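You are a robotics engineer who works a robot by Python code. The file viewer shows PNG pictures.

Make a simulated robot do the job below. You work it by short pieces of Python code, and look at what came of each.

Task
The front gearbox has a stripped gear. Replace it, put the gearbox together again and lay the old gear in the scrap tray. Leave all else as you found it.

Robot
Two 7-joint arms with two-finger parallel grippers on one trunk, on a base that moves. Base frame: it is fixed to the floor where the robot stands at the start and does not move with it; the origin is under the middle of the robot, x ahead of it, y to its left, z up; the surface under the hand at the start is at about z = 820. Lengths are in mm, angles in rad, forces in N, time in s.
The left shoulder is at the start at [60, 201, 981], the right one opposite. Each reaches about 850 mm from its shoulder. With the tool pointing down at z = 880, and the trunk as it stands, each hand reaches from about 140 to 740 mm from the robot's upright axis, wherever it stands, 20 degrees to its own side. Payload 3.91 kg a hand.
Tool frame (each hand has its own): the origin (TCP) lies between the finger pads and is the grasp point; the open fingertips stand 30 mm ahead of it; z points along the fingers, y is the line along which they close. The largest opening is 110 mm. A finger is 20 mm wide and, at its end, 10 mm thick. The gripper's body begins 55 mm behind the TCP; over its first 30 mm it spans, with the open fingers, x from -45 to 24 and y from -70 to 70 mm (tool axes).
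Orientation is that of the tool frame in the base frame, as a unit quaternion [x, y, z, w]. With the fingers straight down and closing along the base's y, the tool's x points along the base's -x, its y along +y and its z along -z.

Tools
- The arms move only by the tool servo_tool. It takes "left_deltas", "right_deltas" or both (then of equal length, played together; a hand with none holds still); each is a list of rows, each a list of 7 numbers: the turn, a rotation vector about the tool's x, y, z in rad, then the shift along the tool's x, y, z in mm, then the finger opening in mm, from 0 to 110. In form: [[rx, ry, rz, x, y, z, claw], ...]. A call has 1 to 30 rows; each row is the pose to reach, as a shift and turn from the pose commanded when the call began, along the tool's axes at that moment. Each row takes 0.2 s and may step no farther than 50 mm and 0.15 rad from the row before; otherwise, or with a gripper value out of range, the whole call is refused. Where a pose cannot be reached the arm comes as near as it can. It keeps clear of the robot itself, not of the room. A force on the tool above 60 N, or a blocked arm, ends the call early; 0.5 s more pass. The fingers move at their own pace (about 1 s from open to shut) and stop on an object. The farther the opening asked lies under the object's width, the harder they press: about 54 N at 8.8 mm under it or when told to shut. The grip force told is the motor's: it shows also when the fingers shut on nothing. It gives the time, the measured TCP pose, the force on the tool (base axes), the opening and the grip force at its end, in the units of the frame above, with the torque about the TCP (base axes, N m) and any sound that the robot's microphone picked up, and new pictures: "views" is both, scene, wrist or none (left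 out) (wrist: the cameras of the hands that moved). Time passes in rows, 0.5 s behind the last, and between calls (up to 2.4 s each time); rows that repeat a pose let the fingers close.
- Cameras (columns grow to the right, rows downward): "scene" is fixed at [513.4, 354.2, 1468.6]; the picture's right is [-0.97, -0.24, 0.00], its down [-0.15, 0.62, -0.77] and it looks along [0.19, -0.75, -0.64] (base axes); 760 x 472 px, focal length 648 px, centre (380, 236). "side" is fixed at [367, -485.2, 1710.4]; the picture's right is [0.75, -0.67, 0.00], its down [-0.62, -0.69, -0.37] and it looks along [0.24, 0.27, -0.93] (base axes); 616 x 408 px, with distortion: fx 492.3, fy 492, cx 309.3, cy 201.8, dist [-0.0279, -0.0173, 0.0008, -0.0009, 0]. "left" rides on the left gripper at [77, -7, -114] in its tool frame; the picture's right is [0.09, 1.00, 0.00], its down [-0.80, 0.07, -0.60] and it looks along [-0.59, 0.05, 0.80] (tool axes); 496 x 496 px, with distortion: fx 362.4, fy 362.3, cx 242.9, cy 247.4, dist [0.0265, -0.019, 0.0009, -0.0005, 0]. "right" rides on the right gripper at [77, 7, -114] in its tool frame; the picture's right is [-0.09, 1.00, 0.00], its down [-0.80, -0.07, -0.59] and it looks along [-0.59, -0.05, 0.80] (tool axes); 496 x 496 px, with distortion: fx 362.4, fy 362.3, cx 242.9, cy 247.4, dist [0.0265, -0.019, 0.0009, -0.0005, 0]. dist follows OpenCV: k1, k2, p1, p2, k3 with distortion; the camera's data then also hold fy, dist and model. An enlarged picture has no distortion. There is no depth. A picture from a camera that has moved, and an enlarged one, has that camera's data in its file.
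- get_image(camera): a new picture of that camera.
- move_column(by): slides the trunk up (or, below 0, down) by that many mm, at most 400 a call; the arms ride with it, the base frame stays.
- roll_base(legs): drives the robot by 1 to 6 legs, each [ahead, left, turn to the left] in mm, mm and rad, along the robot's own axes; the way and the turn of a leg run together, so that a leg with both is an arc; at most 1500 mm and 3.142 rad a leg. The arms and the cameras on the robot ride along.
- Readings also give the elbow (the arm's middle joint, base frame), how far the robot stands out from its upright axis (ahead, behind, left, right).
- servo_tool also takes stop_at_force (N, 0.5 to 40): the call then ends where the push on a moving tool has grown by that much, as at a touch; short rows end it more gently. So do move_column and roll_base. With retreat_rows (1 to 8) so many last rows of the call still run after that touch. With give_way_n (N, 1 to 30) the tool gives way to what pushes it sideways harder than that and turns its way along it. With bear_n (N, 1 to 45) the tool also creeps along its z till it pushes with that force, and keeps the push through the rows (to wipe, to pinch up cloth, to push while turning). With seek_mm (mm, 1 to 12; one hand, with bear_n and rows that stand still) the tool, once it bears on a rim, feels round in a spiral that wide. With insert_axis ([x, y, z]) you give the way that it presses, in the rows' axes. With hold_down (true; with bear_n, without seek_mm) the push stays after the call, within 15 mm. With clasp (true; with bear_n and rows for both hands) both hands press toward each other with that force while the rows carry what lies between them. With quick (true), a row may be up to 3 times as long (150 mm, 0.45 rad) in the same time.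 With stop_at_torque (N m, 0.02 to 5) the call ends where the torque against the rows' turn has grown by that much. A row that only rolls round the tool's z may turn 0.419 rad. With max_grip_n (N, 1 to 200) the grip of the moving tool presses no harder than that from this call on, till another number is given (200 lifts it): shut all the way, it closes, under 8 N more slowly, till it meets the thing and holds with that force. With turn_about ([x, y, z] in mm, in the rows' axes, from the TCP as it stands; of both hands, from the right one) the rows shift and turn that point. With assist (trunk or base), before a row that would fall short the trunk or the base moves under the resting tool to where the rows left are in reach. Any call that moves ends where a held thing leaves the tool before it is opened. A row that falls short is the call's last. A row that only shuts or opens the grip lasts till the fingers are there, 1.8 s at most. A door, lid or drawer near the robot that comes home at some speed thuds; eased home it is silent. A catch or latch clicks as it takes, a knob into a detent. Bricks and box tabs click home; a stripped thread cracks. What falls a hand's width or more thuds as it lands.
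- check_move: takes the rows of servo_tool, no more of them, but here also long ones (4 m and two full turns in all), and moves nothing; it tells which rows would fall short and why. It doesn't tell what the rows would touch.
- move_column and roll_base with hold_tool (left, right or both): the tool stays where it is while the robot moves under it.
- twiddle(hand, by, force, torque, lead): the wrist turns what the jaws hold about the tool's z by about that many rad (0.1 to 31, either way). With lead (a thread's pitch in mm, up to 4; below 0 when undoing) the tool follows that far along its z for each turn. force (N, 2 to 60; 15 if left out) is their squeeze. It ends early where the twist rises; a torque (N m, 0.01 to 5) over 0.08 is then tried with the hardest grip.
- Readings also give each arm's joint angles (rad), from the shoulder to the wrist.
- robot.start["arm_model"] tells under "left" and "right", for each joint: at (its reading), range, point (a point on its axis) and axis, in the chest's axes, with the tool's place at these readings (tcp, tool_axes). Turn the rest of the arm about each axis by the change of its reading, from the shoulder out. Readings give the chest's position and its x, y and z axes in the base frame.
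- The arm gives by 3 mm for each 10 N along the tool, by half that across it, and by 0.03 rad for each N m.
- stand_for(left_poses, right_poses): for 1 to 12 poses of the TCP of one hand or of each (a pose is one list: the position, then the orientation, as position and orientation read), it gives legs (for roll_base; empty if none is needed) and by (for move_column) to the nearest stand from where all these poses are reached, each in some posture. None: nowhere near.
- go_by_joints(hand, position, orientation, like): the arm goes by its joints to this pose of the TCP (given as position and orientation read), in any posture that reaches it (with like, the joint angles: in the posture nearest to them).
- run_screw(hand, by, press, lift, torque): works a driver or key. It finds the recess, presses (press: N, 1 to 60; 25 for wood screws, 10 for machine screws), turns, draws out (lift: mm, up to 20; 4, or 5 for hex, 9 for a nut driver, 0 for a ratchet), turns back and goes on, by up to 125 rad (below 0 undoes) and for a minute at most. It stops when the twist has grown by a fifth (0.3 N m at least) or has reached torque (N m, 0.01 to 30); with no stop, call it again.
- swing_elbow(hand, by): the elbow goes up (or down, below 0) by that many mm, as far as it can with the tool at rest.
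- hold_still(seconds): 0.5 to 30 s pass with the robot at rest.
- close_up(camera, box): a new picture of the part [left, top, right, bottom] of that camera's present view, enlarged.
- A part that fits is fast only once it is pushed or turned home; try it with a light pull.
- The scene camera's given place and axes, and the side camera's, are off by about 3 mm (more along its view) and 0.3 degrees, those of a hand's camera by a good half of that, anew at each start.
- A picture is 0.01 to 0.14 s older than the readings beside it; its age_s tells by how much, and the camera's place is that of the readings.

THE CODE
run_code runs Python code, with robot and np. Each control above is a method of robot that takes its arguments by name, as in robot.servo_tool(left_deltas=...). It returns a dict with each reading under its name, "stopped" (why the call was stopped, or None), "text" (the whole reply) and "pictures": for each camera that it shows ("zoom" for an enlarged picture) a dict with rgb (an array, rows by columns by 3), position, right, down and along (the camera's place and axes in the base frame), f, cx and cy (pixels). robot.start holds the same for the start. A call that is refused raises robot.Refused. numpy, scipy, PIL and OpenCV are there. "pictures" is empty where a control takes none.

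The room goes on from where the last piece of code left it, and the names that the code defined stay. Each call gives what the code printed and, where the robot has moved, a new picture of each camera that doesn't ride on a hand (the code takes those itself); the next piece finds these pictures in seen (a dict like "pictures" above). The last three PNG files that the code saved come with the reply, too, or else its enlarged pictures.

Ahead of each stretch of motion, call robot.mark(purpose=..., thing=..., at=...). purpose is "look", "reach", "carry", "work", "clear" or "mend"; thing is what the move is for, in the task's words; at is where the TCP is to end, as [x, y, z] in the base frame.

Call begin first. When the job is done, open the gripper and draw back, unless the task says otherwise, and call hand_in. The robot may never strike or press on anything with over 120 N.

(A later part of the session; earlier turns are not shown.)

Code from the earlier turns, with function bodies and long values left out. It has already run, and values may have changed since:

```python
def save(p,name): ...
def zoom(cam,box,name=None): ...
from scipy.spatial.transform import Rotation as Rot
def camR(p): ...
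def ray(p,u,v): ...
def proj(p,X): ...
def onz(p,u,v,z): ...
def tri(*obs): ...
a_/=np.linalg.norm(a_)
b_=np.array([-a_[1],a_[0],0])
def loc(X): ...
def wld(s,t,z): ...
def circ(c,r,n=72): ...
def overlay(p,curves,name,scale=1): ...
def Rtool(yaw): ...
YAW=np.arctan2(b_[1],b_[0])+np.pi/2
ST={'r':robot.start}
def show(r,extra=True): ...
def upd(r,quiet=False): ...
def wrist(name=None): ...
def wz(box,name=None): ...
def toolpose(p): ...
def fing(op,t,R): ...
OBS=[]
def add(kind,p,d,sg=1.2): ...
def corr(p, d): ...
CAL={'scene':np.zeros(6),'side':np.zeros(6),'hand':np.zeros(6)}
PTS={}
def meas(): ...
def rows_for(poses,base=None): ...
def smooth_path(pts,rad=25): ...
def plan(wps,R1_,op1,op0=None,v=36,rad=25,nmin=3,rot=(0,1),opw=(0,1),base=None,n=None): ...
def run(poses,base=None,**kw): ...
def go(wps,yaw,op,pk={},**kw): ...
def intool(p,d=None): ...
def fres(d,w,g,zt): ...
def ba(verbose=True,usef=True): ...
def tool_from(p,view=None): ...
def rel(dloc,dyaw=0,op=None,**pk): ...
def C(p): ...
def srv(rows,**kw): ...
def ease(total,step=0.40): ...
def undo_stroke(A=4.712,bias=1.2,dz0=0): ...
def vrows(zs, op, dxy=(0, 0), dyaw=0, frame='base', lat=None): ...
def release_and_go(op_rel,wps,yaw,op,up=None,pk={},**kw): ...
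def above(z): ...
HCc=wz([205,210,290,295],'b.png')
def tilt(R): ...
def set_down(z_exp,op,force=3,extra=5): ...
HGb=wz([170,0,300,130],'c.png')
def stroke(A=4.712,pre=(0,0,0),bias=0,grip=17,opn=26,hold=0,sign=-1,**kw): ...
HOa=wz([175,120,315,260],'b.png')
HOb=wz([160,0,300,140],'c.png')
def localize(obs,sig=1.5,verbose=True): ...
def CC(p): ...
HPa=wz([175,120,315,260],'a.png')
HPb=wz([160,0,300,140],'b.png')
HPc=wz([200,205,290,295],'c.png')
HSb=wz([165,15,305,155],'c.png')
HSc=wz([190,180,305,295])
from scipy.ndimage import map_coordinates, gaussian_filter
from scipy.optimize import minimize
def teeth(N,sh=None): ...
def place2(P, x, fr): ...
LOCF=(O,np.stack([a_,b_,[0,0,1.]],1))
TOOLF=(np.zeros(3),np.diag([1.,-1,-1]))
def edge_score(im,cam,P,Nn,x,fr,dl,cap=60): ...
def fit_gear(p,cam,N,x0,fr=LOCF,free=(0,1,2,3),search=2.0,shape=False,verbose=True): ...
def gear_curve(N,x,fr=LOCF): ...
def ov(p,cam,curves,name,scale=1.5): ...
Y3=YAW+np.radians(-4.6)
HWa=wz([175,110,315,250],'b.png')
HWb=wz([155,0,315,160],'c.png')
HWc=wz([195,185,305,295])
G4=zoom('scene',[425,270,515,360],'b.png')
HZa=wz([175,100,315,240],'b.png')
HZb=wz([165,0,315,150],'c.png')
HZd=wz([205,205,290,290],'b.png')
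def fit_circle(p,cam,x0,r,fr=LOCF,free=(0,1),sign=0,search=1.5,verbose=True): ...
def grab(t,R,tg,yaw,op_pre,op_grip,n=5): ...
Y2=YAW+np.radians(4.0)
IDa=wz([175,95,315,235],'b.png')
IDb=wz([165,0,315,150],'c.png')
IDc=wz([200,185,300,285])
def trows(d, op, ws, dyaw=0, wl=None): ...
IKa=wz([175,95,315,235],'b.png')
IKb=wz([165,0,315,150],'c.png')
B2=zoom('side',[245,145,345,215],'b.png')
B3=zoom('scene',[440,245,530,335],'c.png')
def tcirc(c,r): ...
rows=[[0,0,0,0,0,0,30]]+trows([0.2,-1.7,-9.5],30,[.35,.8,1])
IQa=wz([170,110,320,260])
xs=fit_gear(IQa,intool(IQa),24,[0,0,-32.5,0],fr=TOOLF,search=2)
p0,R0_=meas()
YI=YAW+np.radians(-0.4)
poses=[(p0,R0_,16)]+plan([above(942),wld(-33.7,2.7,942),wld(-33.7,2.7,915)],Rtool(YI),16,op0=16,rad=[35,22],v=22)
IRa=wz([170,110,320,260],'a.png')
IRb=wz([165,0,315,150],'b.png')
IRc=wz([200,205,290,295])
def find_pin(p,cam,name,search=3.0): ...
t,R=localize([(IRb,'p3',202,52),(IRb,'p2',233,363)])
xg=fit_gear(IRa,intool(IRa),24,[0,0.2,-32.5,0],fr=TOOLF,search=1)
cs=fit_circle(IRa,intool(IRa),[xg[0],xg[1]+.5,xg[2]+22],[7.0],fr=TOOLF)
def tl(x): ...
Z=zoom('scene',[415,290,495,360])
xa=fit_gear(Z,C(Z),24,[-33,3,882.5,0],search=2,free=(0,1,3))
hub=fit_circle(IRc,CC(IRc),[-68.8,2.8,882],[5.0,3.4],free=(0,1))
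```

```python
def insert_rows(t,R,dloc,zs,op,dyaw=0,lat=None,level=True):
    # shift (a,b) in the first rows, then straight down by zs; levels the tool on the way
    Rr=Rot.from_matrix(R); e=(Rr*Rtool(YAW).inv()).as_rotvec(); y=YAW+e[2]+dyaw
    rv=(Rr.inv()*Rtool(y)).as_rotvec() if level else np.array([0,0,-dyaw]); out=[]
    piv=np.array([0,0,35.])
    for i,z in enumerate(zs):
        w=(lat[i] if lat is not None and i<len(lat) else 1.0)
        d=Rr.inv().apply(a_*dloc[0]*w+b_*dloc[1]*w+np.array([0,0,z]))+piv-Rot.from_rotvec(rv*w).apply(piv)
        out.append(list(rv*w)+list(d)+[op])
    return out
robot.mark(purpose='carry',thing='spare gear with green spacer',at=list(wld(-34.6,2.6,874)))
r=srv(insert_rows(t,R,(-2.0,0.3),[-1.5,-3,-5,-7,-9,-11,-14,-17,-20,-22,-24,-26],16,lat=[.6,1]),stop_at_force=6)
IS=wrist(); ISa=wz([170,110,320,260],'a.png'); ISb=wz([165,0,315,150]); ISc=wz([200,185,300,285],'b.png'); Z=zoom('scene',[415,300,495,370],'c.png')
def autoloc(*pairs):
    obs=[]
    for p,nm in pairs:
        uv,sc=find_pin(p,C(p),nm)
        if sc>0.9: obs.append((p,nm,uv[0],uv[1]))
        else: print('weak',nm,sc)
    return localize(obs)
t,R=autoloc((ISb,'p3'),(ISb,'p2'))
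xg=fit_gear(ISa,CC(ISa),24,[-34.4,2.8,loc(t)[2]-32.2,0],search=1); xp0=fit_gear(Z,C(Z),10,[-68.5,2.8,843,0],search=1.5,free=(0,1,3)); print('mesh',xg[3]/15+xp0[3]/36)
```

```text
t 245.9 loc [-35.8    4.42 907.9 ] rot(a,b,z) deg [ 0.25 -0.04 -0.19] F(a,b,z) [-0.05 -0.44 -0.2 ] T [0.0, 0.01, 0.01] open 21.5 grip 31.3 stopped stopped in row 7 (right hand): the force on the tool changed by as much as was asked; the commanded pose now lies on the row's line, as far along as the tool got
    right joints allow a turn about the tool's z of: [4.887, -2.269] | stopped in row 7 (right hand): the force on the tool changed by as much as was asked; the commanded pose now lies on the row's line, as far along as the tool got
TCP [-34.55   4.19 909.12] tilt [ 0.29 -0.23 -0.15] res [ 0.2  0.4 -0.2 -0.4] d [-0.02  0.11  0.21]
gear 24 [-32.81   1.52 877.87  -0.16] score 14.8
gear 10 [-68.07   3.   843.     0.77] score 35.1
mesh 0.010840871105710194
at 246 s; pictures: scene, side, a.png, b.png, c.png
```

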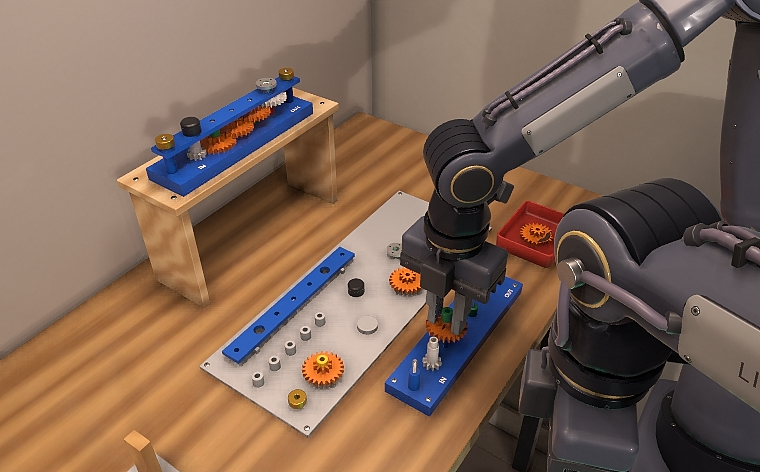

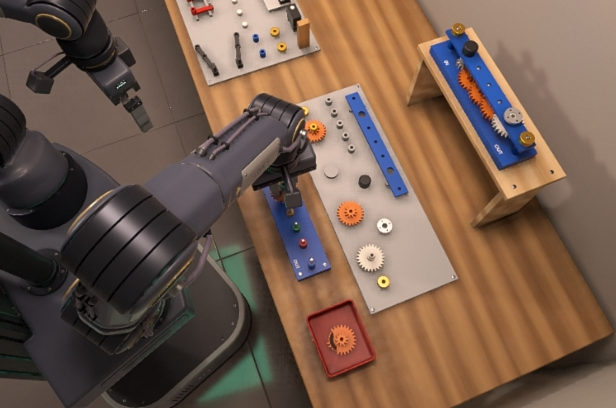

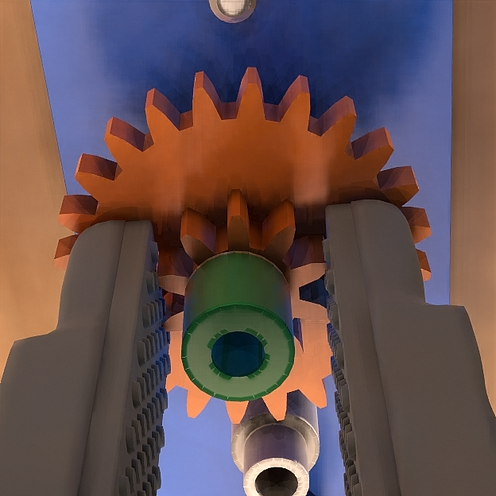

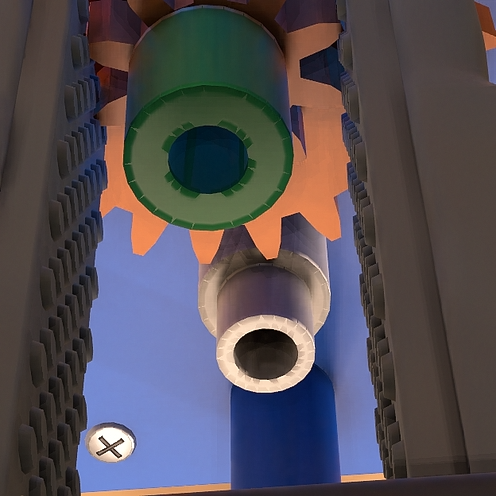

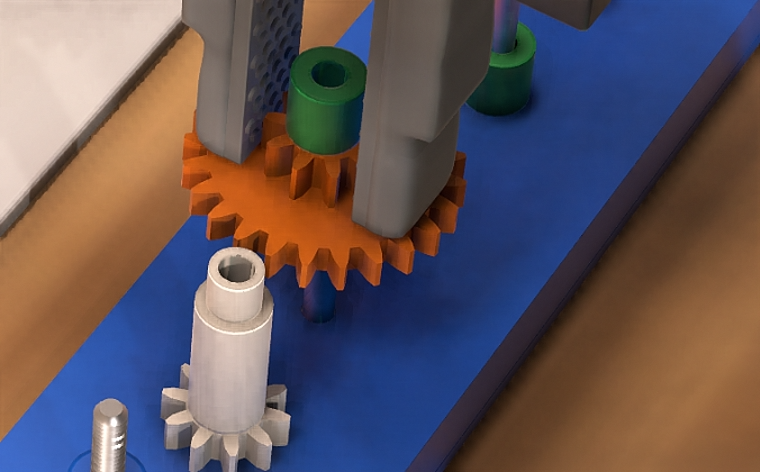

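```python
r=srv(insert_rows(t,R,(0.1,-1.4),[0.6,0.3,-1,-2.5,-4.5,-7,-10,-13,-15,-17,-19],16,lat=[.7,1],level=False),stop_at_force=6)
IS=wrist(); ISa=wz([170,110,320,260],'a.png'); ISb=wz([165,0,315,150]); ISc=wz([200,185,300,285],'b.png'); Z=zoom('scene',[415,300,495,370],'c.png')
t,R=autoloc((ISb,'p3'),(ISb,'p2'))
def held_gear(t,R,xg):
    c=loc(t+R@tl(xg)); y=tilt(R)[2]; ph=(xg[3]+y+7.5)%15-7.5; print('held gear at',c,'phase',round(ph,2)); return c,ph
xg=fit_gear(ISa,intool(ISa),24,[0.2,0.15,-32.2,0],fr=TOOLF,search=0.75); c,ph=held_gear(t,R,xg)
xp0=fit_gear(Z,C(Z),10,[-68.5,2.8,843,0],search=1.5,free=(0,1,3)); print('mesh',ph/15+xp0[3]/36)
```

```text
t 247.5 loc [-35.04   1.82 907.1 ] rot(a,b,z) deg [ 0.35 -0.1  -0.25] F(a,b,z) [ 0.23 -0.34  0.1 ] T [0.01, 0.01, -0.03] open 21.5 grip 31.4 stopped stopped in row 6 (right hand): the force on the tool changed by as much as was asked; the commanded pose now lies on the row's line, as far along as the tool got
    right joints allow a turn about the tool's z of: [4.887, -2.269] | stopped in row 6 (right hand): the force on the tool changed by as much as was asked; the commanded pose now lies on the row's line, as far along as the tool got
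TCP [-34.42   1.62 908.38] tilt [ 0.3  -0.32 -0.12] res [ 0.7  0.3 -0.2 -0.3] d [ 0.79 -0.02  0.15]
gear 24 [  0.19   0.14 -32.18  -7.5 ] score 25.9
held gear at [-34.05   1.93 876.21] phase 7.39
gear 10 [-68.07   3.   843.     0.77] score 35.1
mesh 0.513743531209206
at 248 s; pictures: scene, side, a.png, b.png, c.png
```

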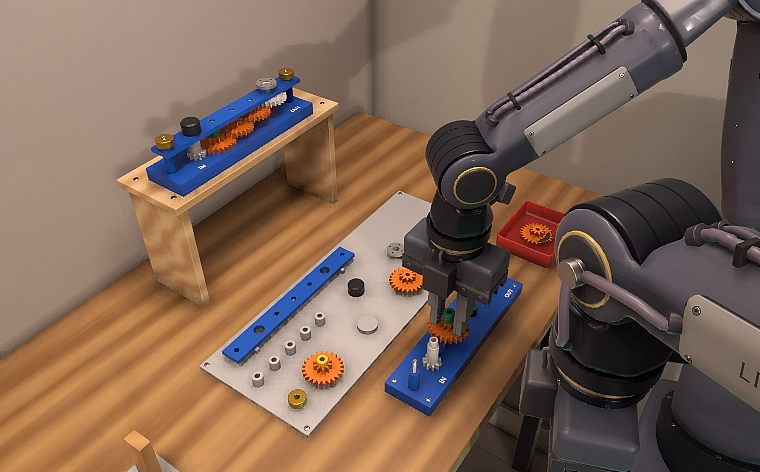

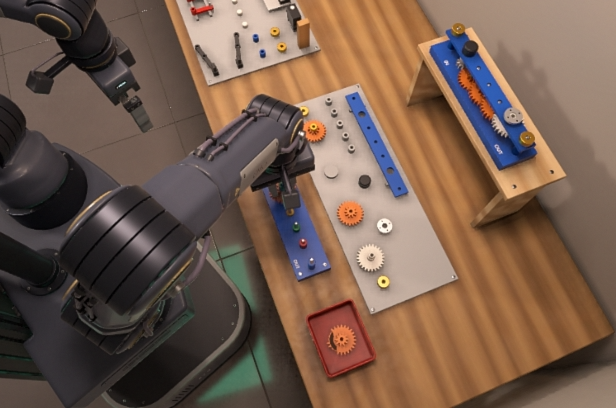

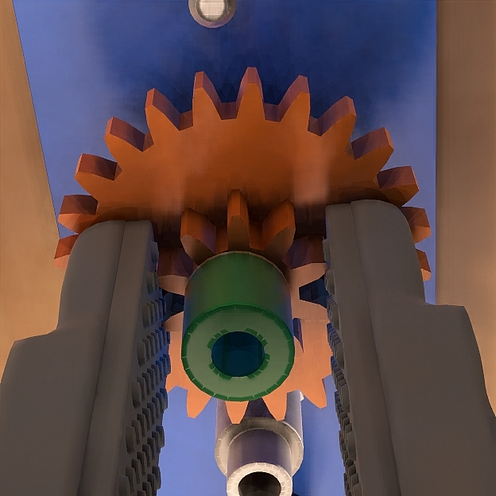

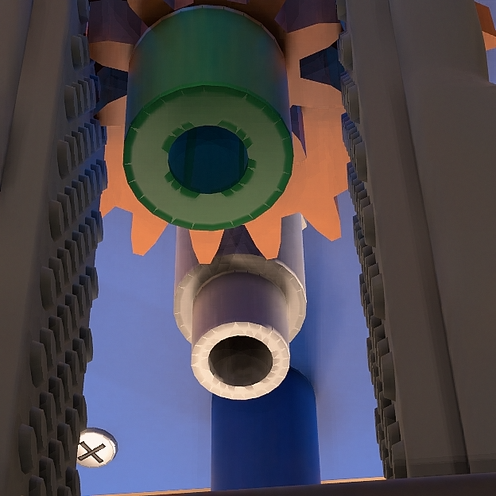

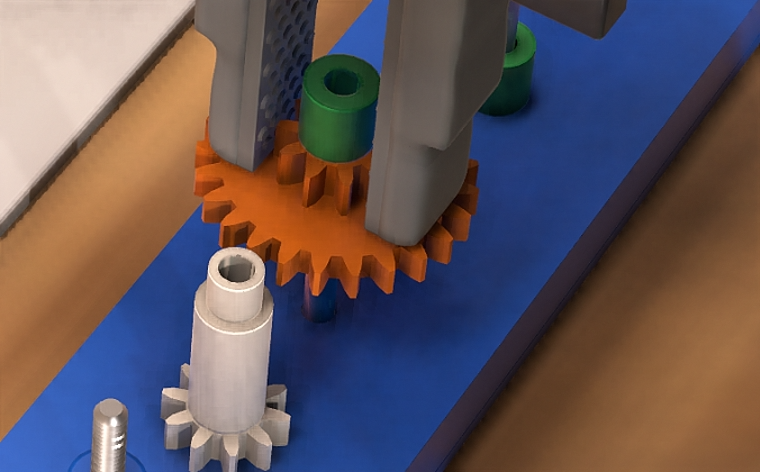

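```python
r=srv(insert_rows(t,R,(-0.3,0.7),[0,-1,-2.5,-4.5,-7,-10,-13,-15,-17,-19],16,lat=[1],level=False),stop_at_force=14)
IS=wrist(); ISa=wz([170,110,320,260],'a.png'); ISb=wz([165,0,315,150]); ISc=wz([200,185,300,285],'b.png'); Z=zoom('scene',[415,300,495,370],'c.png')
t,R=autoloc((ISb,'p3'),(ISb,'p2'))
xg=fit_gear(ISa,intool(ISa),24,[0.2,0.15,-32.2,0],fr=TOOLF,search=0.75); c,ph=held_gear(t,R,xg)
xp0=fit_gear(Z,C(Z),10,[-68.5,2.8,843,0],search=1.5,free=(0,1,3)); print('mesh',ph/15+xp0[3]/36)
```

```text
t 249.8 loc [-36.78   2.78 888.1 ] rot(a,b,z) deg [ 0.28 -0.2  -0.19] F(a,b,z) [ 1.06 -0.56 -0.5 ] T [0.0, 0.0, -0.01] open 21.5 grip 31.1 stopped None
    right joints allow a turn about the tool's z of: [4.887, -2.443]
TCP [-35.36   2.5  888.77] tilt [ 0.32 -0.29 -0.14] res [ 0.3  0.1 -0.2  0. ] d [0.16 0.27 0.18]
gear 24 [  0.05   0.16 -32.39  -7.48] score 27.4
held gear at [-35.13   2.84 856.37] phase 7.38
gear 10 [-68.07   3.   843.     0.77] score 34.7
mesh 0.5133022165008719
at 250 s; pictures: scene, side, a.png, b.png, c.png
```

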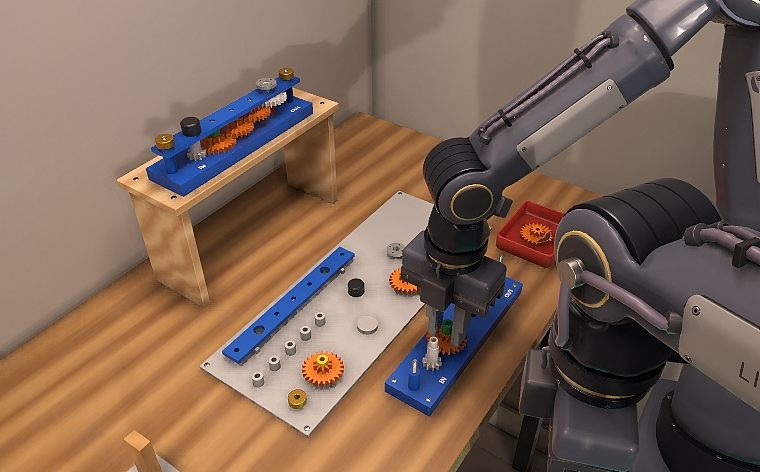

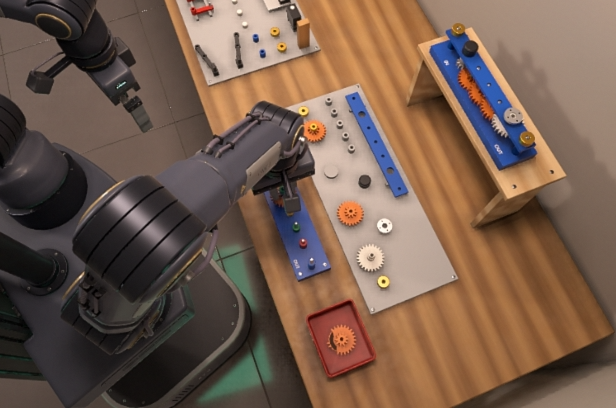

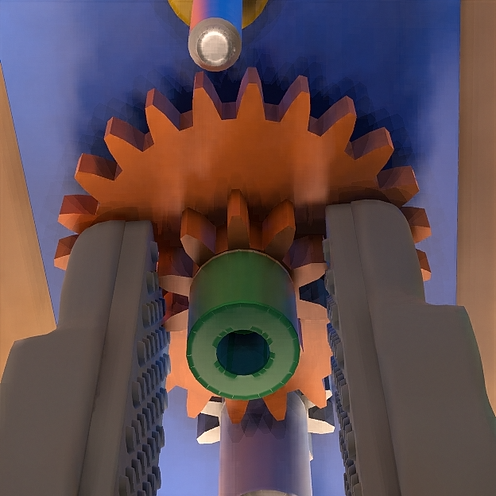

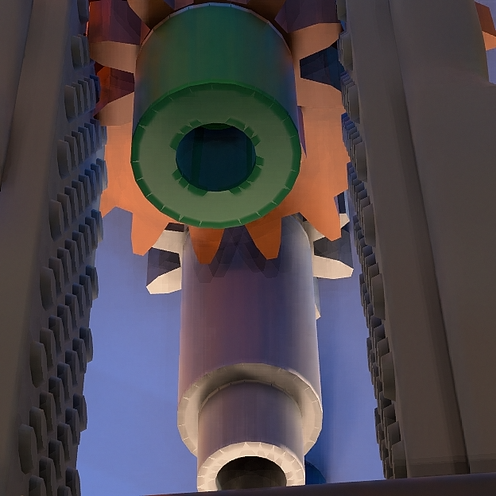

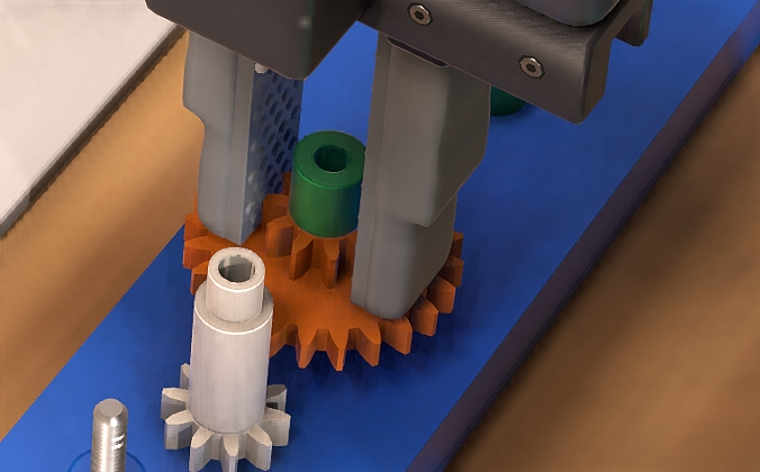

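```python
r=srv(insert_rows(t,R,(0.5,0),[-2.5,-5,-7,-9,-11,-13,-14.5,-16,-17.5,-19],16,lat=[.6,1],level=False),stop_at_force=6)
IS=wrist(); ISa=wz([170,110,320,260],'a.png'); ISb=wz([165,0,315,150]); ISc=wz([200,185,300,285],'b.png'); Z=zoom('scene',[415,305,495,375],'c.png')
t,R=autoloc((ISb,'p3'),(ISb,'p2'),(ISc,'p1'))
xg=fit_gear(ISa,intool(ISa),24,[0.2,0.15,-32.2,0],fr=TOOLF,search=0.75); c,ph=held_gear(t,R,xg)
```

```text
t 252.0 loc [-35.96   2.87 874.9 ] rot(a,b,z) deg [ 0.25 -0.04 -0.19] F(a,b,z) [-2.25 -1.69 -0.3 ] T [0.06, 0.03, 0.0] open 21.5 grip 31.2 stopped stopped in row 8 (right hand): the force on the tool changed by as much as was asked; the commanded pose now lies on the row's line, as far along as the tool got
    right joints allow a turn about the tool's z of: [4.887, -2.443] | stopped in row 8 (right hand): the force on the tool changed by as much as was asked; the commanded pose now lies on the row's line, as far along as the tool got
TCP [-34.71   2.74 874.46] tilt [ 0.29 -0.21 -0.09] res [ 0.9 -0.3 -0.2  0.5 -0.3 -0.2] d [ 0.88 -0.14 -0.  ]
gear 24 [  0.11   0.14 -32.28   7.48] score 29.2
held gear at [-34.48   3.05 842.18] phase 7.39
at 252 s; pictures: scene, side, a.png, b.png, c.png
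```

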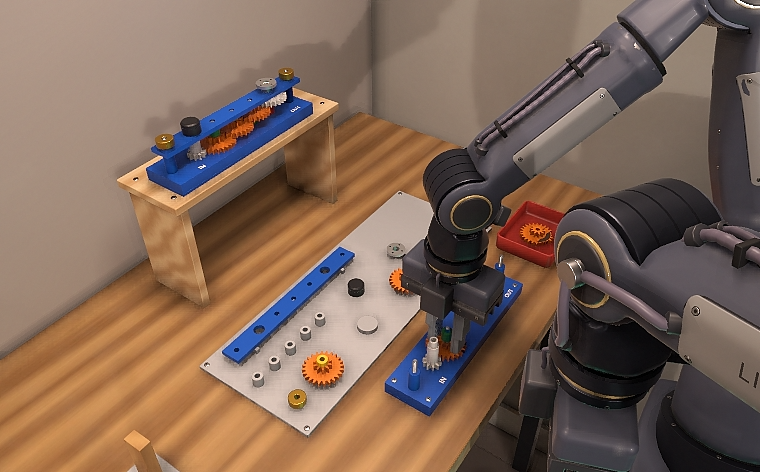

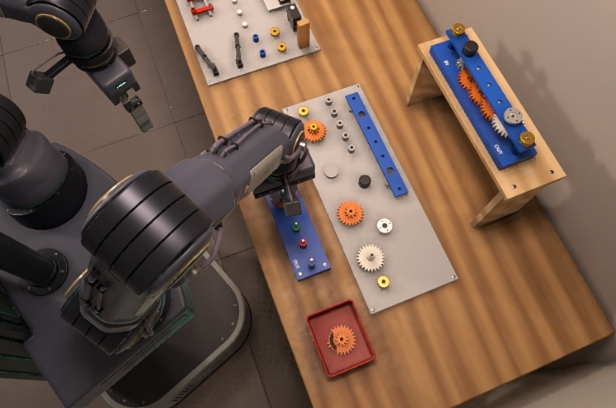

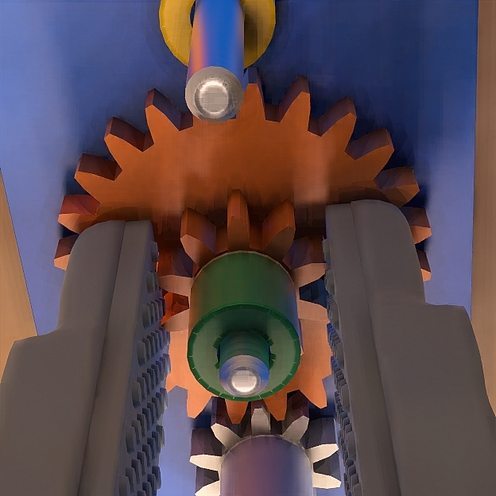

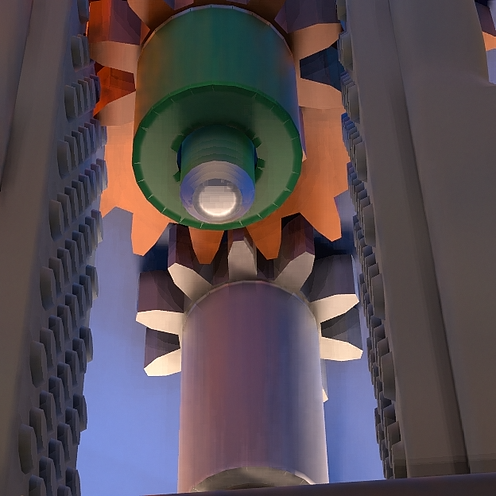

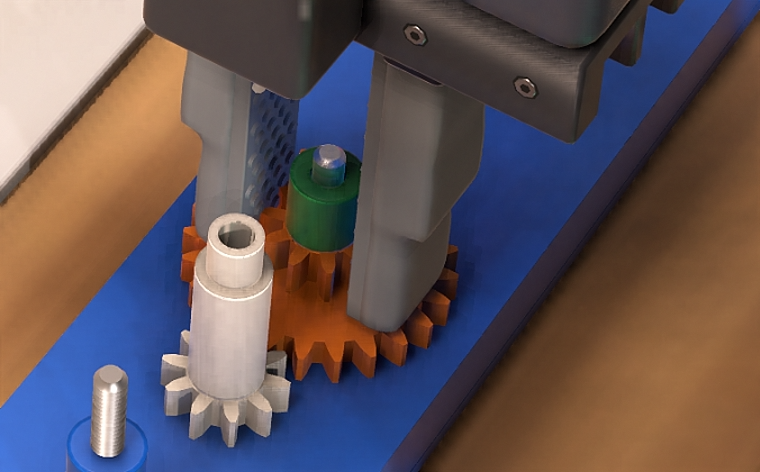

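```python
Z=zoom('scene',[293,342,353,392]); xa=fit_gear(Z,C(Z),24,[-149,108.8,837.2,0],search=1.5,free=(0,1,3)); ca=fit_circle(Z,C(Z),[xa[0],xa[1],852.2],[7.0]); print(ca[:2]-xa[:2]); ov(Z,C(Z),[gear_curve(24,xa),circ(wld(*ca),7)],'c.png',1)
robot.mark(purpose='reach',thing='middle orange gear with yellow spacer',at=list(wld(-149.5,108.7,869.5)))
r=release_and_go(31,[above(940),wld(-149.5,108.7,935),wld(-149.5,108.7,882)],Y2,32,pk=dict(rad=[25,35]))
IT=wrist(); ITa=wz([170,100,320,250]); 
xs=fit_gear(ITa,intool(ITa),24,[0,0,-45,0],fr=TOOLF,search=4); cs=fit_circle(ITa,intool(ITa),[xs[0],xs[1],xs[2]+15],[7.0],fr=TOOLF); print(cs[:2]-xs[:2]); xq=fit_gear(ITa,intool(ITa),10,[xs[0],xs[1],xs[2]+8,0],fr=TOOLF,free=(0,1,3),search=0)
ov(ITa,intool(ITa),[gear_curve(24,xs,TOOLF),tcirc(cs,7),gear_curve(10,xq,TOOLF)],'a.png')
Z=zoom('scene',[415,305,495,375]); xw1=fit_gear(Z,C(Z),24,[-34.4,2.8,841.8,0],search=1,free=(0,1,3)); xp1=fit_gear(Z,C(Z),10,[-34.4,2.8,849.8,0],search=1,free=(0,1,3)); ov(Z,C(Z),[gear_curve(24,xw1),gear_curve(10,xp1)],'b.png',1.2)
```

```text
gear 24 [-149.14  109.99  837.2    -3.09] score 49.3
circle [7.0] [-149.46  109.74  852.2 ] score 33.5
[-0.32 -0.25]
t 255.8 loc [-148.68  108.68  882.1 ] rot(a,b,z) deg [ 0.19 -0.13  3.6 ] F(a,b,z) [0.9  0.44 0.4 ] T [0.0, -0.01, -0.01] open 31.5 grip 0.2 stopped None
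    right joints allow a turn about the tool's z of: [4.538, -2.443]
gear 24 [ -3.14   1.08 -46.23  -6.8 ] score 25.9
circle [7.0] [ -3.52   1.13 -31.23] score 20.6
[-0.38  0.05]
gear 10 [ -3.16   1.13 -38.23   0.63] score 22.1
gear 24 [-33.25   3.16 841.8    7.2 ] score 38.3
gear 10 [-33.23   3.16 849.8   -0.33] score 24.3
at 256 s; pictures: scene, side, c.png, a.png, b.png
```

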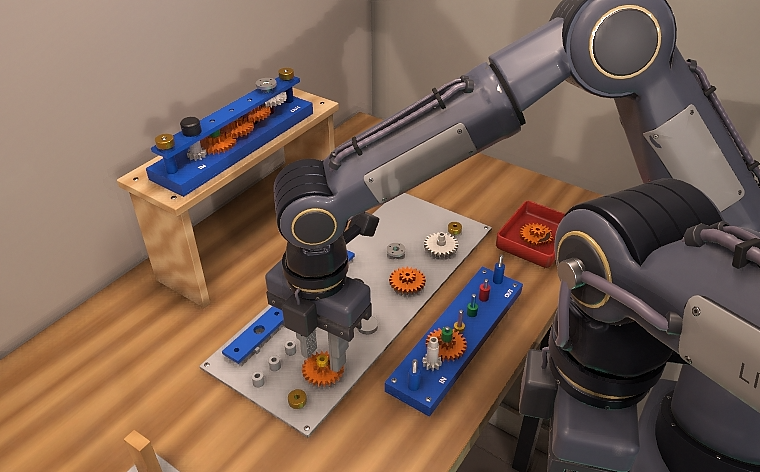

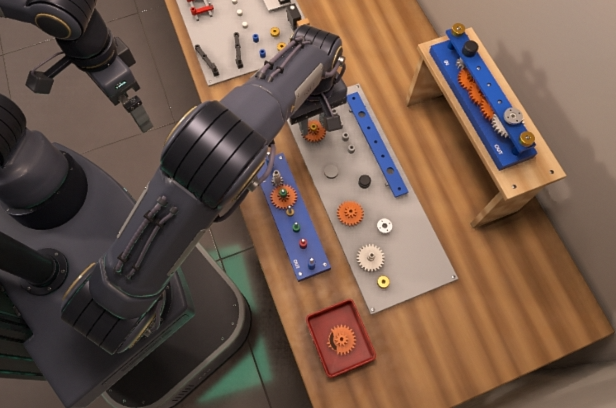

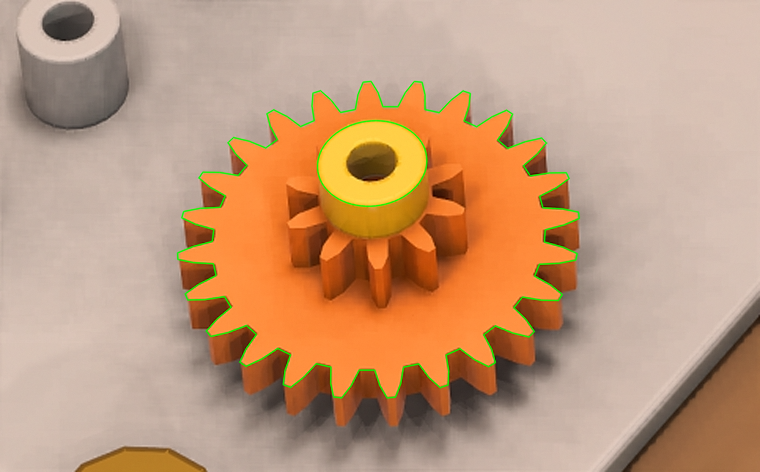

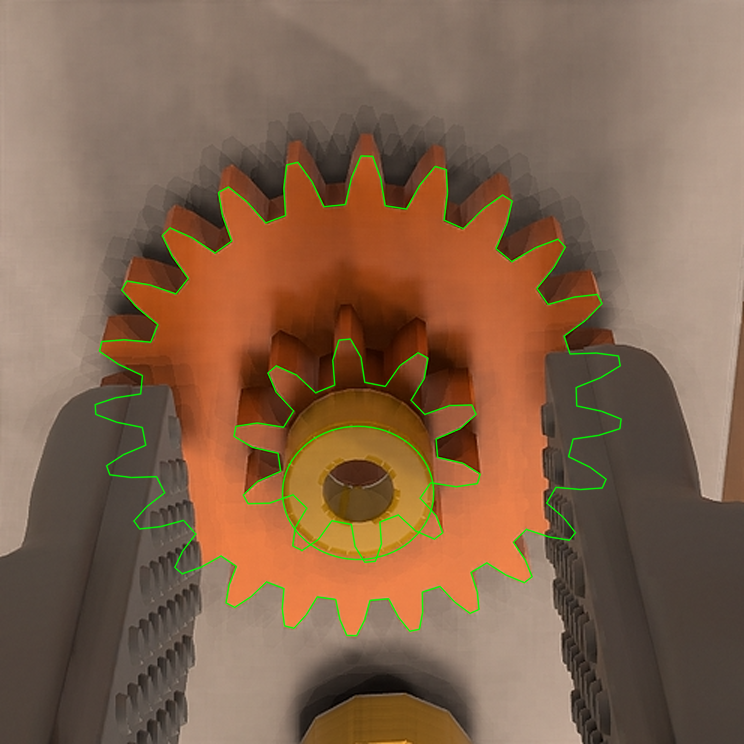

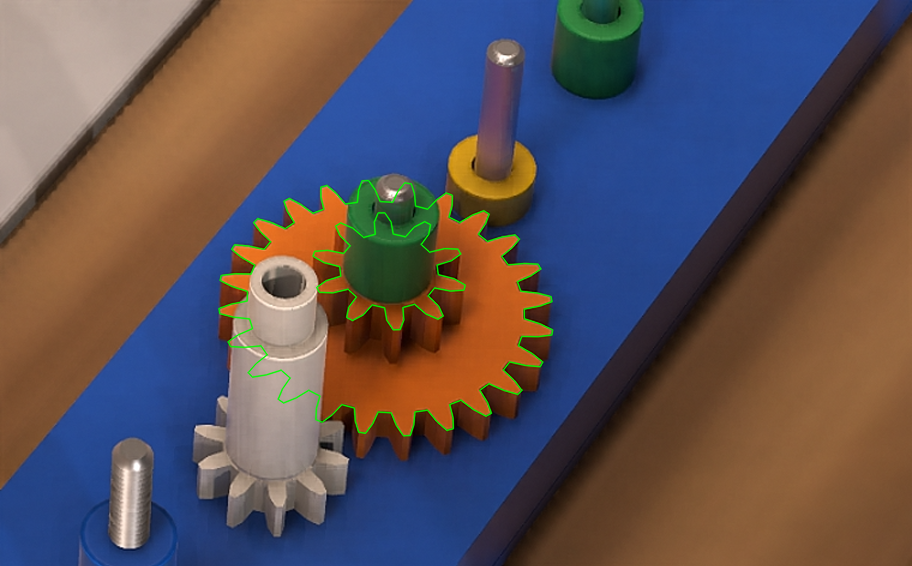

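```python
rows=trows([-2.5,0.7,-13.7],30,[.25,.65,.93,1],dyaw=np.radians(0.5)); rows.append(rows[-1][:6]+[0])
r=srv(rows,max_grip_n=7.5)
IU=wrist(); IUa=wz([170,110,320,260]); 
xg=fit_gear(IUa,intool(IUa),24,[0,0,-32.5,0],fr=TOOLF,search=2); cs=fit_circle(IUa,intool(IUa),[xg[0],xg[1],xg[2]+15],[7.0],fr=TOOLF); print(cs[:2]-xg[:2])
ov(IUa,intool(IUa),[gear_curve(24,xg,TOOLF),tcirc(cs,7)],'a.png')
```

```text
t 257.7 loc [-150.92  108.38  868.5 ] rot(a,b,z) deg [-0.09  0.07  4.17] F(a,b,z) [-0.44  0.05  2.5 ] T [-0.02, 0.0, 0.0] open 22.2 grip 5.3 stopped None
    right joints allow a turn about the tool's z of: [4.538, -2.443]
gear 24 [  0.42   0.13 -32.57  -7.26] score 20.8
circle [7.0] [  0.32   0.07 -17.57] score 24.1
[-0.1  -0.06]
at 258 s; pictures: scene, side, a.png
```

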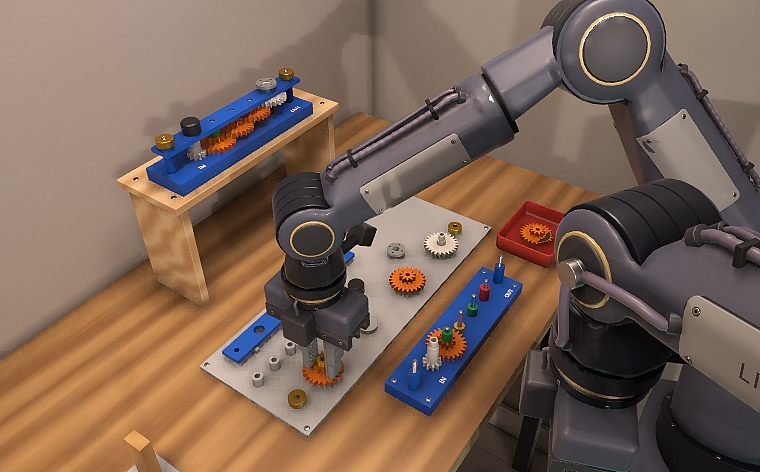

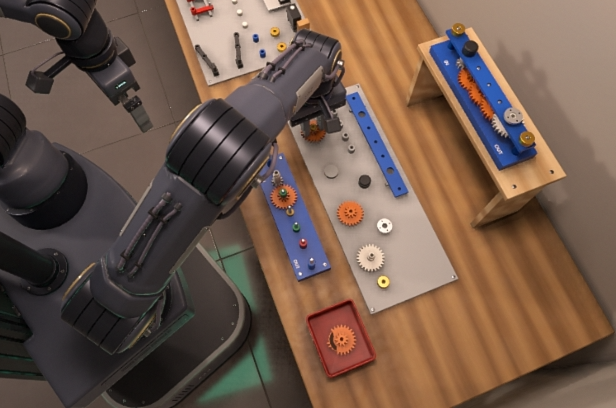

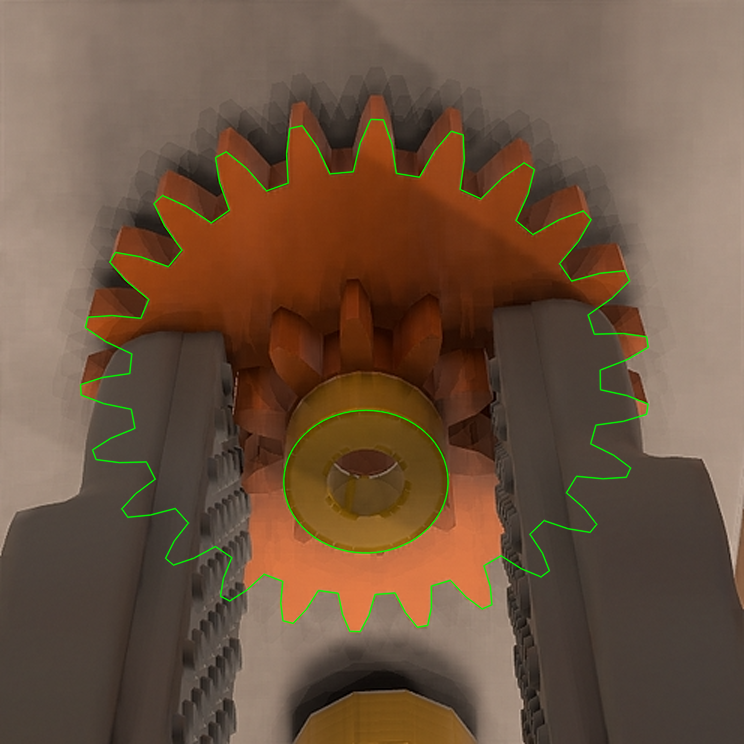

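```python
robot.mark(purpose='carry',thing='middle orange gear with yellow spacer',at=list(wld(-0.4,2.7,881.3)))
p0,R0_=meas()
poses=[(p0,R0_,16)]+plan([above(940),wld(-0.4,2.7,940),wld(-0.4,2.7,915)],Rtool(YAW+np.radians(-0.1)),16,op0=16,rad=[35,22],v=28)
r=run(poses,max_grip_n=200)
IV=wrist('c.png'); IVa=wz([170,110,320,260],'a.png'); IVb=wz([165,0,315,150]); IVc=wz([200,205,290,295],'b.png')
t,R=autoloc((IVb,'p4'),(IVb,'p3'),(IVc,'p1'))
xg=fit_gear(IVa,intool(IVa),24,[0.4,0.15,-32.5,0],fr=TOOLF,search=0.75); c,ph=held_gear(t,R,xg); cs=fit_circle(IVa,intool(IVa),[xg[0],xg[1],xg[2]+15],[7.0],fr=TOOLF); print(cs[:2]-xg[:2])
```

```text
t 261.3 loc [ -0.38   3.32 912.9 ] rot(a,b,z) deg [ 0.09 -0.07  0.07] F(a,b,z) [ 0.49 -0.46 -1.5 ] T [0.0, 0.0, -0.01] open 21.5 grip 33.3 stopped None
    right joints allow a turn about the tool's z of: [4.887, -2.094]
TCP [  0.63   3.27 913.48] tilt [ 0.2  -0.25  0.33] res [ 0.4 -0.1  0.3 -0.  -0.4  0.1] d [ 0.35  0.13 -0.02]
gear 24 [  0.73   0.12 -31.91  -7.34] score 21.4
held gear at [  1.51   3.51 881.57] phase -7.01
circle [7.0] [  0.7    0.07 -16.91] score 26.9
[-0.03 -0.06]
at 261 s; pictures: scene, side, c.png, a.png, b.png
```

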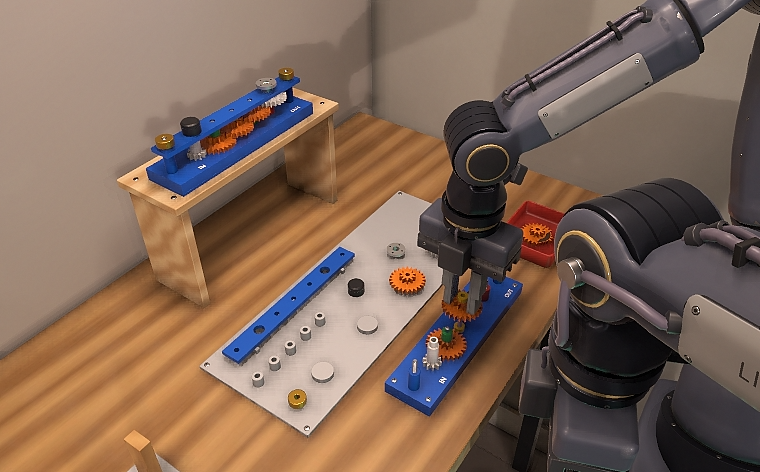

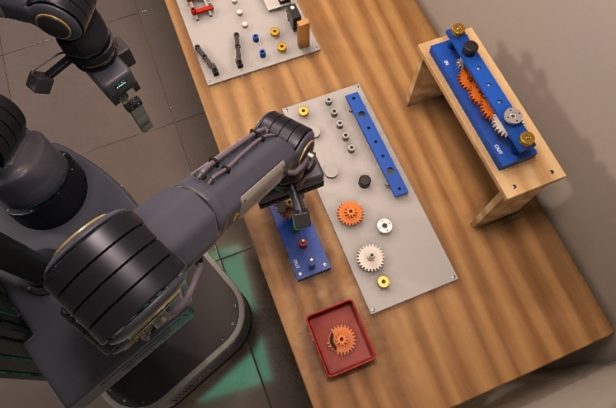

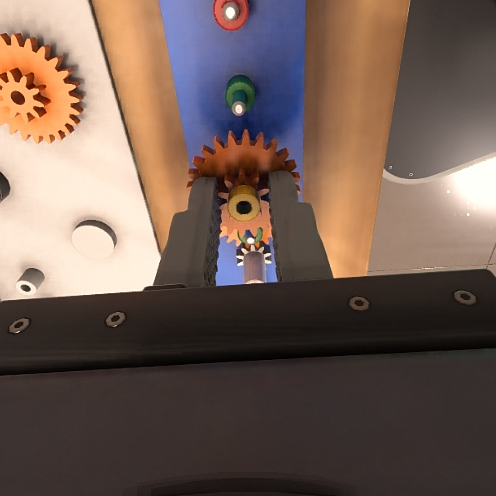

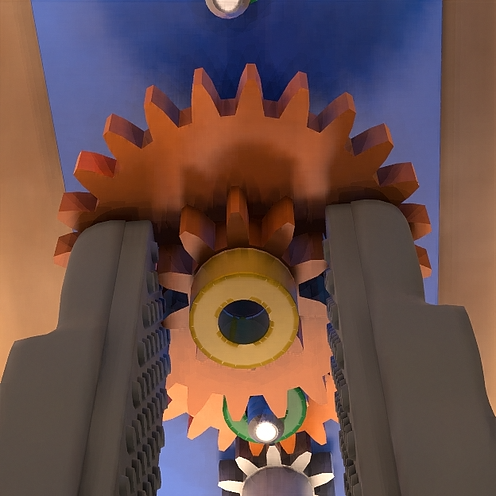

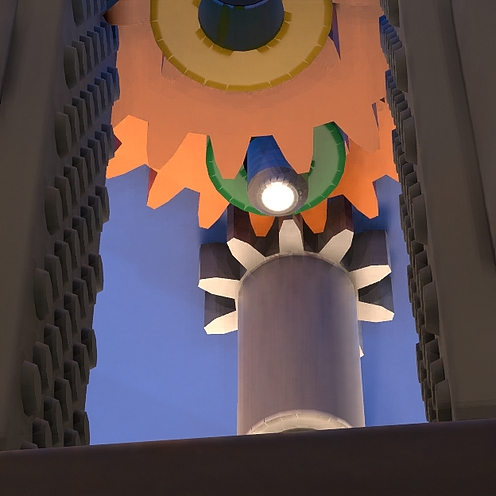

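```python
r=srv(insert_rows(t,R,(-1.2,-0.6),[-1.5,-3,-4.5,-6,-7.5,-9.5,-12.5,-16,-19,-22,-25,-27.5,-30,-32,-33.5],16,lat=[.6,1],level=False,dyaw=np.radians(-0.3)),stop_at_force=14)
IW=wrist(); IWa=wz([170,110,320,260],'a.png'); IWb=wz([165,0,315,150]); IWc=wz([200,195,300,295],'b.png'); Z=zoom('scene',[425,290,505,360],'c.png')
t,R=autoloc((IWb,'p4'),(IWb,'p3'))
xg=fit_gear(IWa,intool(IWa),24,[0.6,0.15,-32.2,0],fr=TOOLF,search=0.75); c,ph=held_gear(t,R,xg)
```

```text
t 264.6 loc [ -1.79   1.94 882.3 ] rot(a,b,z) deg [-0.07 -0.09 -0.35] F(a,b,z) [ 0.12 -1.77  0.3 ] T [0.01, 0.07, 0.04] open 21.5 grip 33.0 stopped None
    right joints allow a turn about the tool's z of: [4.887, -2.269]
TCP [ -1.26   3.04 882.9 ] tilt [ 0.   -0.25 -0.19] res [-0.3  0.1 -0.3 -0.6] d [-1.04 -0.78 -0.24]
gear 24 [  0.52   0.13 -32.38  -7.25] score 27.7
held gear at [ -0.59   3.17 850.52] phase -7.44
at 265 s; pictures: scene, side, a.png, b.png, c.png
```

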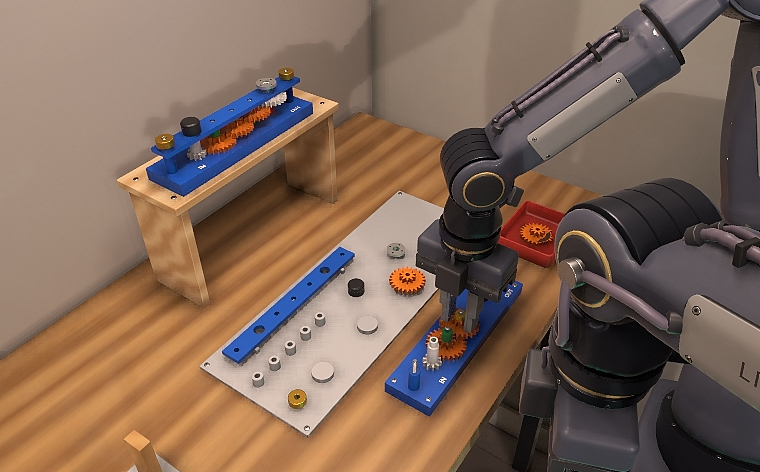

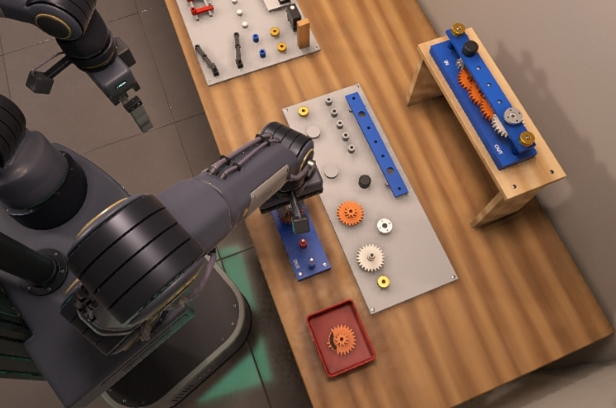

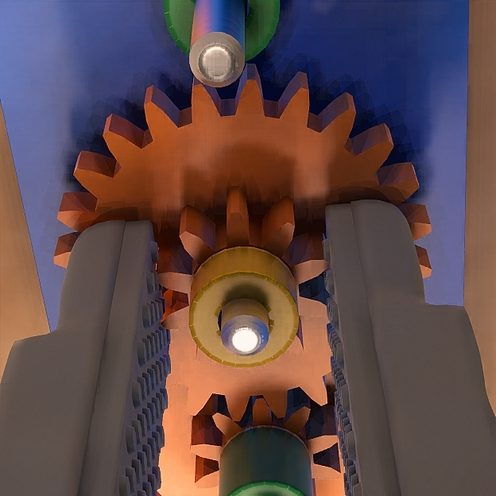

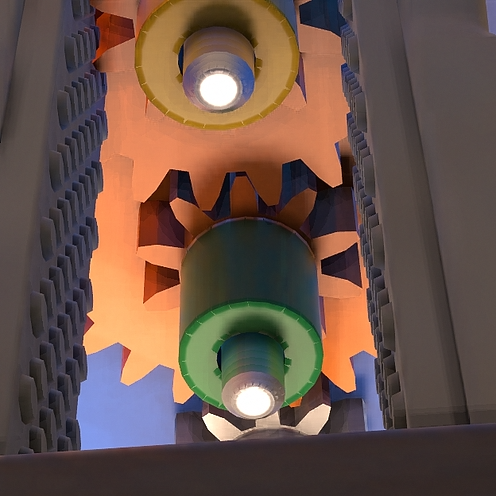

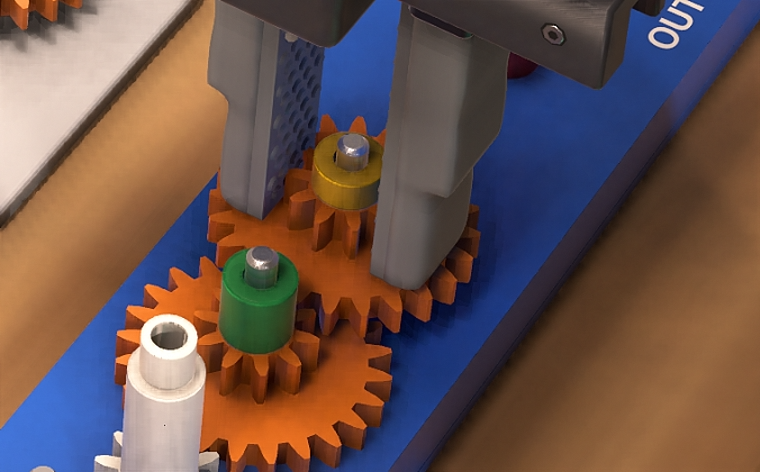

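```python
def seat_release_go(dz,op_rel,wps,yaw,op,pk={}):
    p0,R0_=meas(); p1=p0+[0,0,-dz]; k=dict(rad=40,op0=op_rel,opw=(0.3,0.8),rot=(0.15,1),base=(p1,R0_)); k.update(pk)
    poses=[(p1,R0_,ST['op']),(p1,R0_,op_rel)]+plan(wps,Rtool(yaw),op,**k)
    return run(poses[:30])
robot.mark(purpose='reach',thing='upper orange gear',at=list(wld(41,108.8,869.5)))
r=seat_release_go(1.4,31,[above(925),wld(41,108.8,920),wld(41,108.8,882)],Y3,32,pk=dict(rad=[22,30]))
IX=wrist(); IXa=wz([170,100,320,250]); 
xs=fit_gear(IXa,intool(IXa),24,[0,0,-45,0],fr=TOOLF,search=4); xq=fit_gear(IXa,intool(IXa),10,[xs[0],xs[1],xs[2]+8,0],fr=TOOLF,free=(0,1,3),search=0)
ov(IXa,intool(IXa),[gear_curve(24,xs,TOOLF),gear_curve(10,xq,TOOLF)],'a.png')
Z=zoom('scene',[425,290,505,360]); xw2=fit_gear(Z,C(Z),24,[0,2.8,848.8,0],search=1,free=(0,1,3)); xp2=fit_gear(Z,C(Z),10,[0,2.8,856.8,0],search=1,free=(0,1,3)); ov(Z,C(Z),[gear_curve(24,xw2),gear_curve(10,xp2)],'b.png',1.2)
xw2o=fit_gear(G4,C(G4),24,[0,2.8,848.8,0],search=1,free=(0,1,3))
```

```text
t 267.5 loc [ 40.51 109.25 881.1 ] rot(a,b,z) deg [-0.09  0.07 -4.32] F(a,b,z) [-0.59 -0.43 -0.3 ] T [0.01, -0.01, 0.02] open 31.6 grip 0.0 stopped None
    right joints allow a turn about the tool's z of: [5.061, -2.094]
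gear 24 [ -0.78  -0.81 -44.56   7.44] score 23.8
gear 10 [ -0.84  -0.82 -36.56  -0.03] score 34.1
gear 24 [  0.37   3.2  848.8    7.41] score 47.2
gear 10 [  0.4    3.19 856.8   -0.14] score 33.1
gear 24 [  0.51   3.53 848.8   -3.58] score 45.5
at 268 s; pictures: scene, side, a.png, b.png
```

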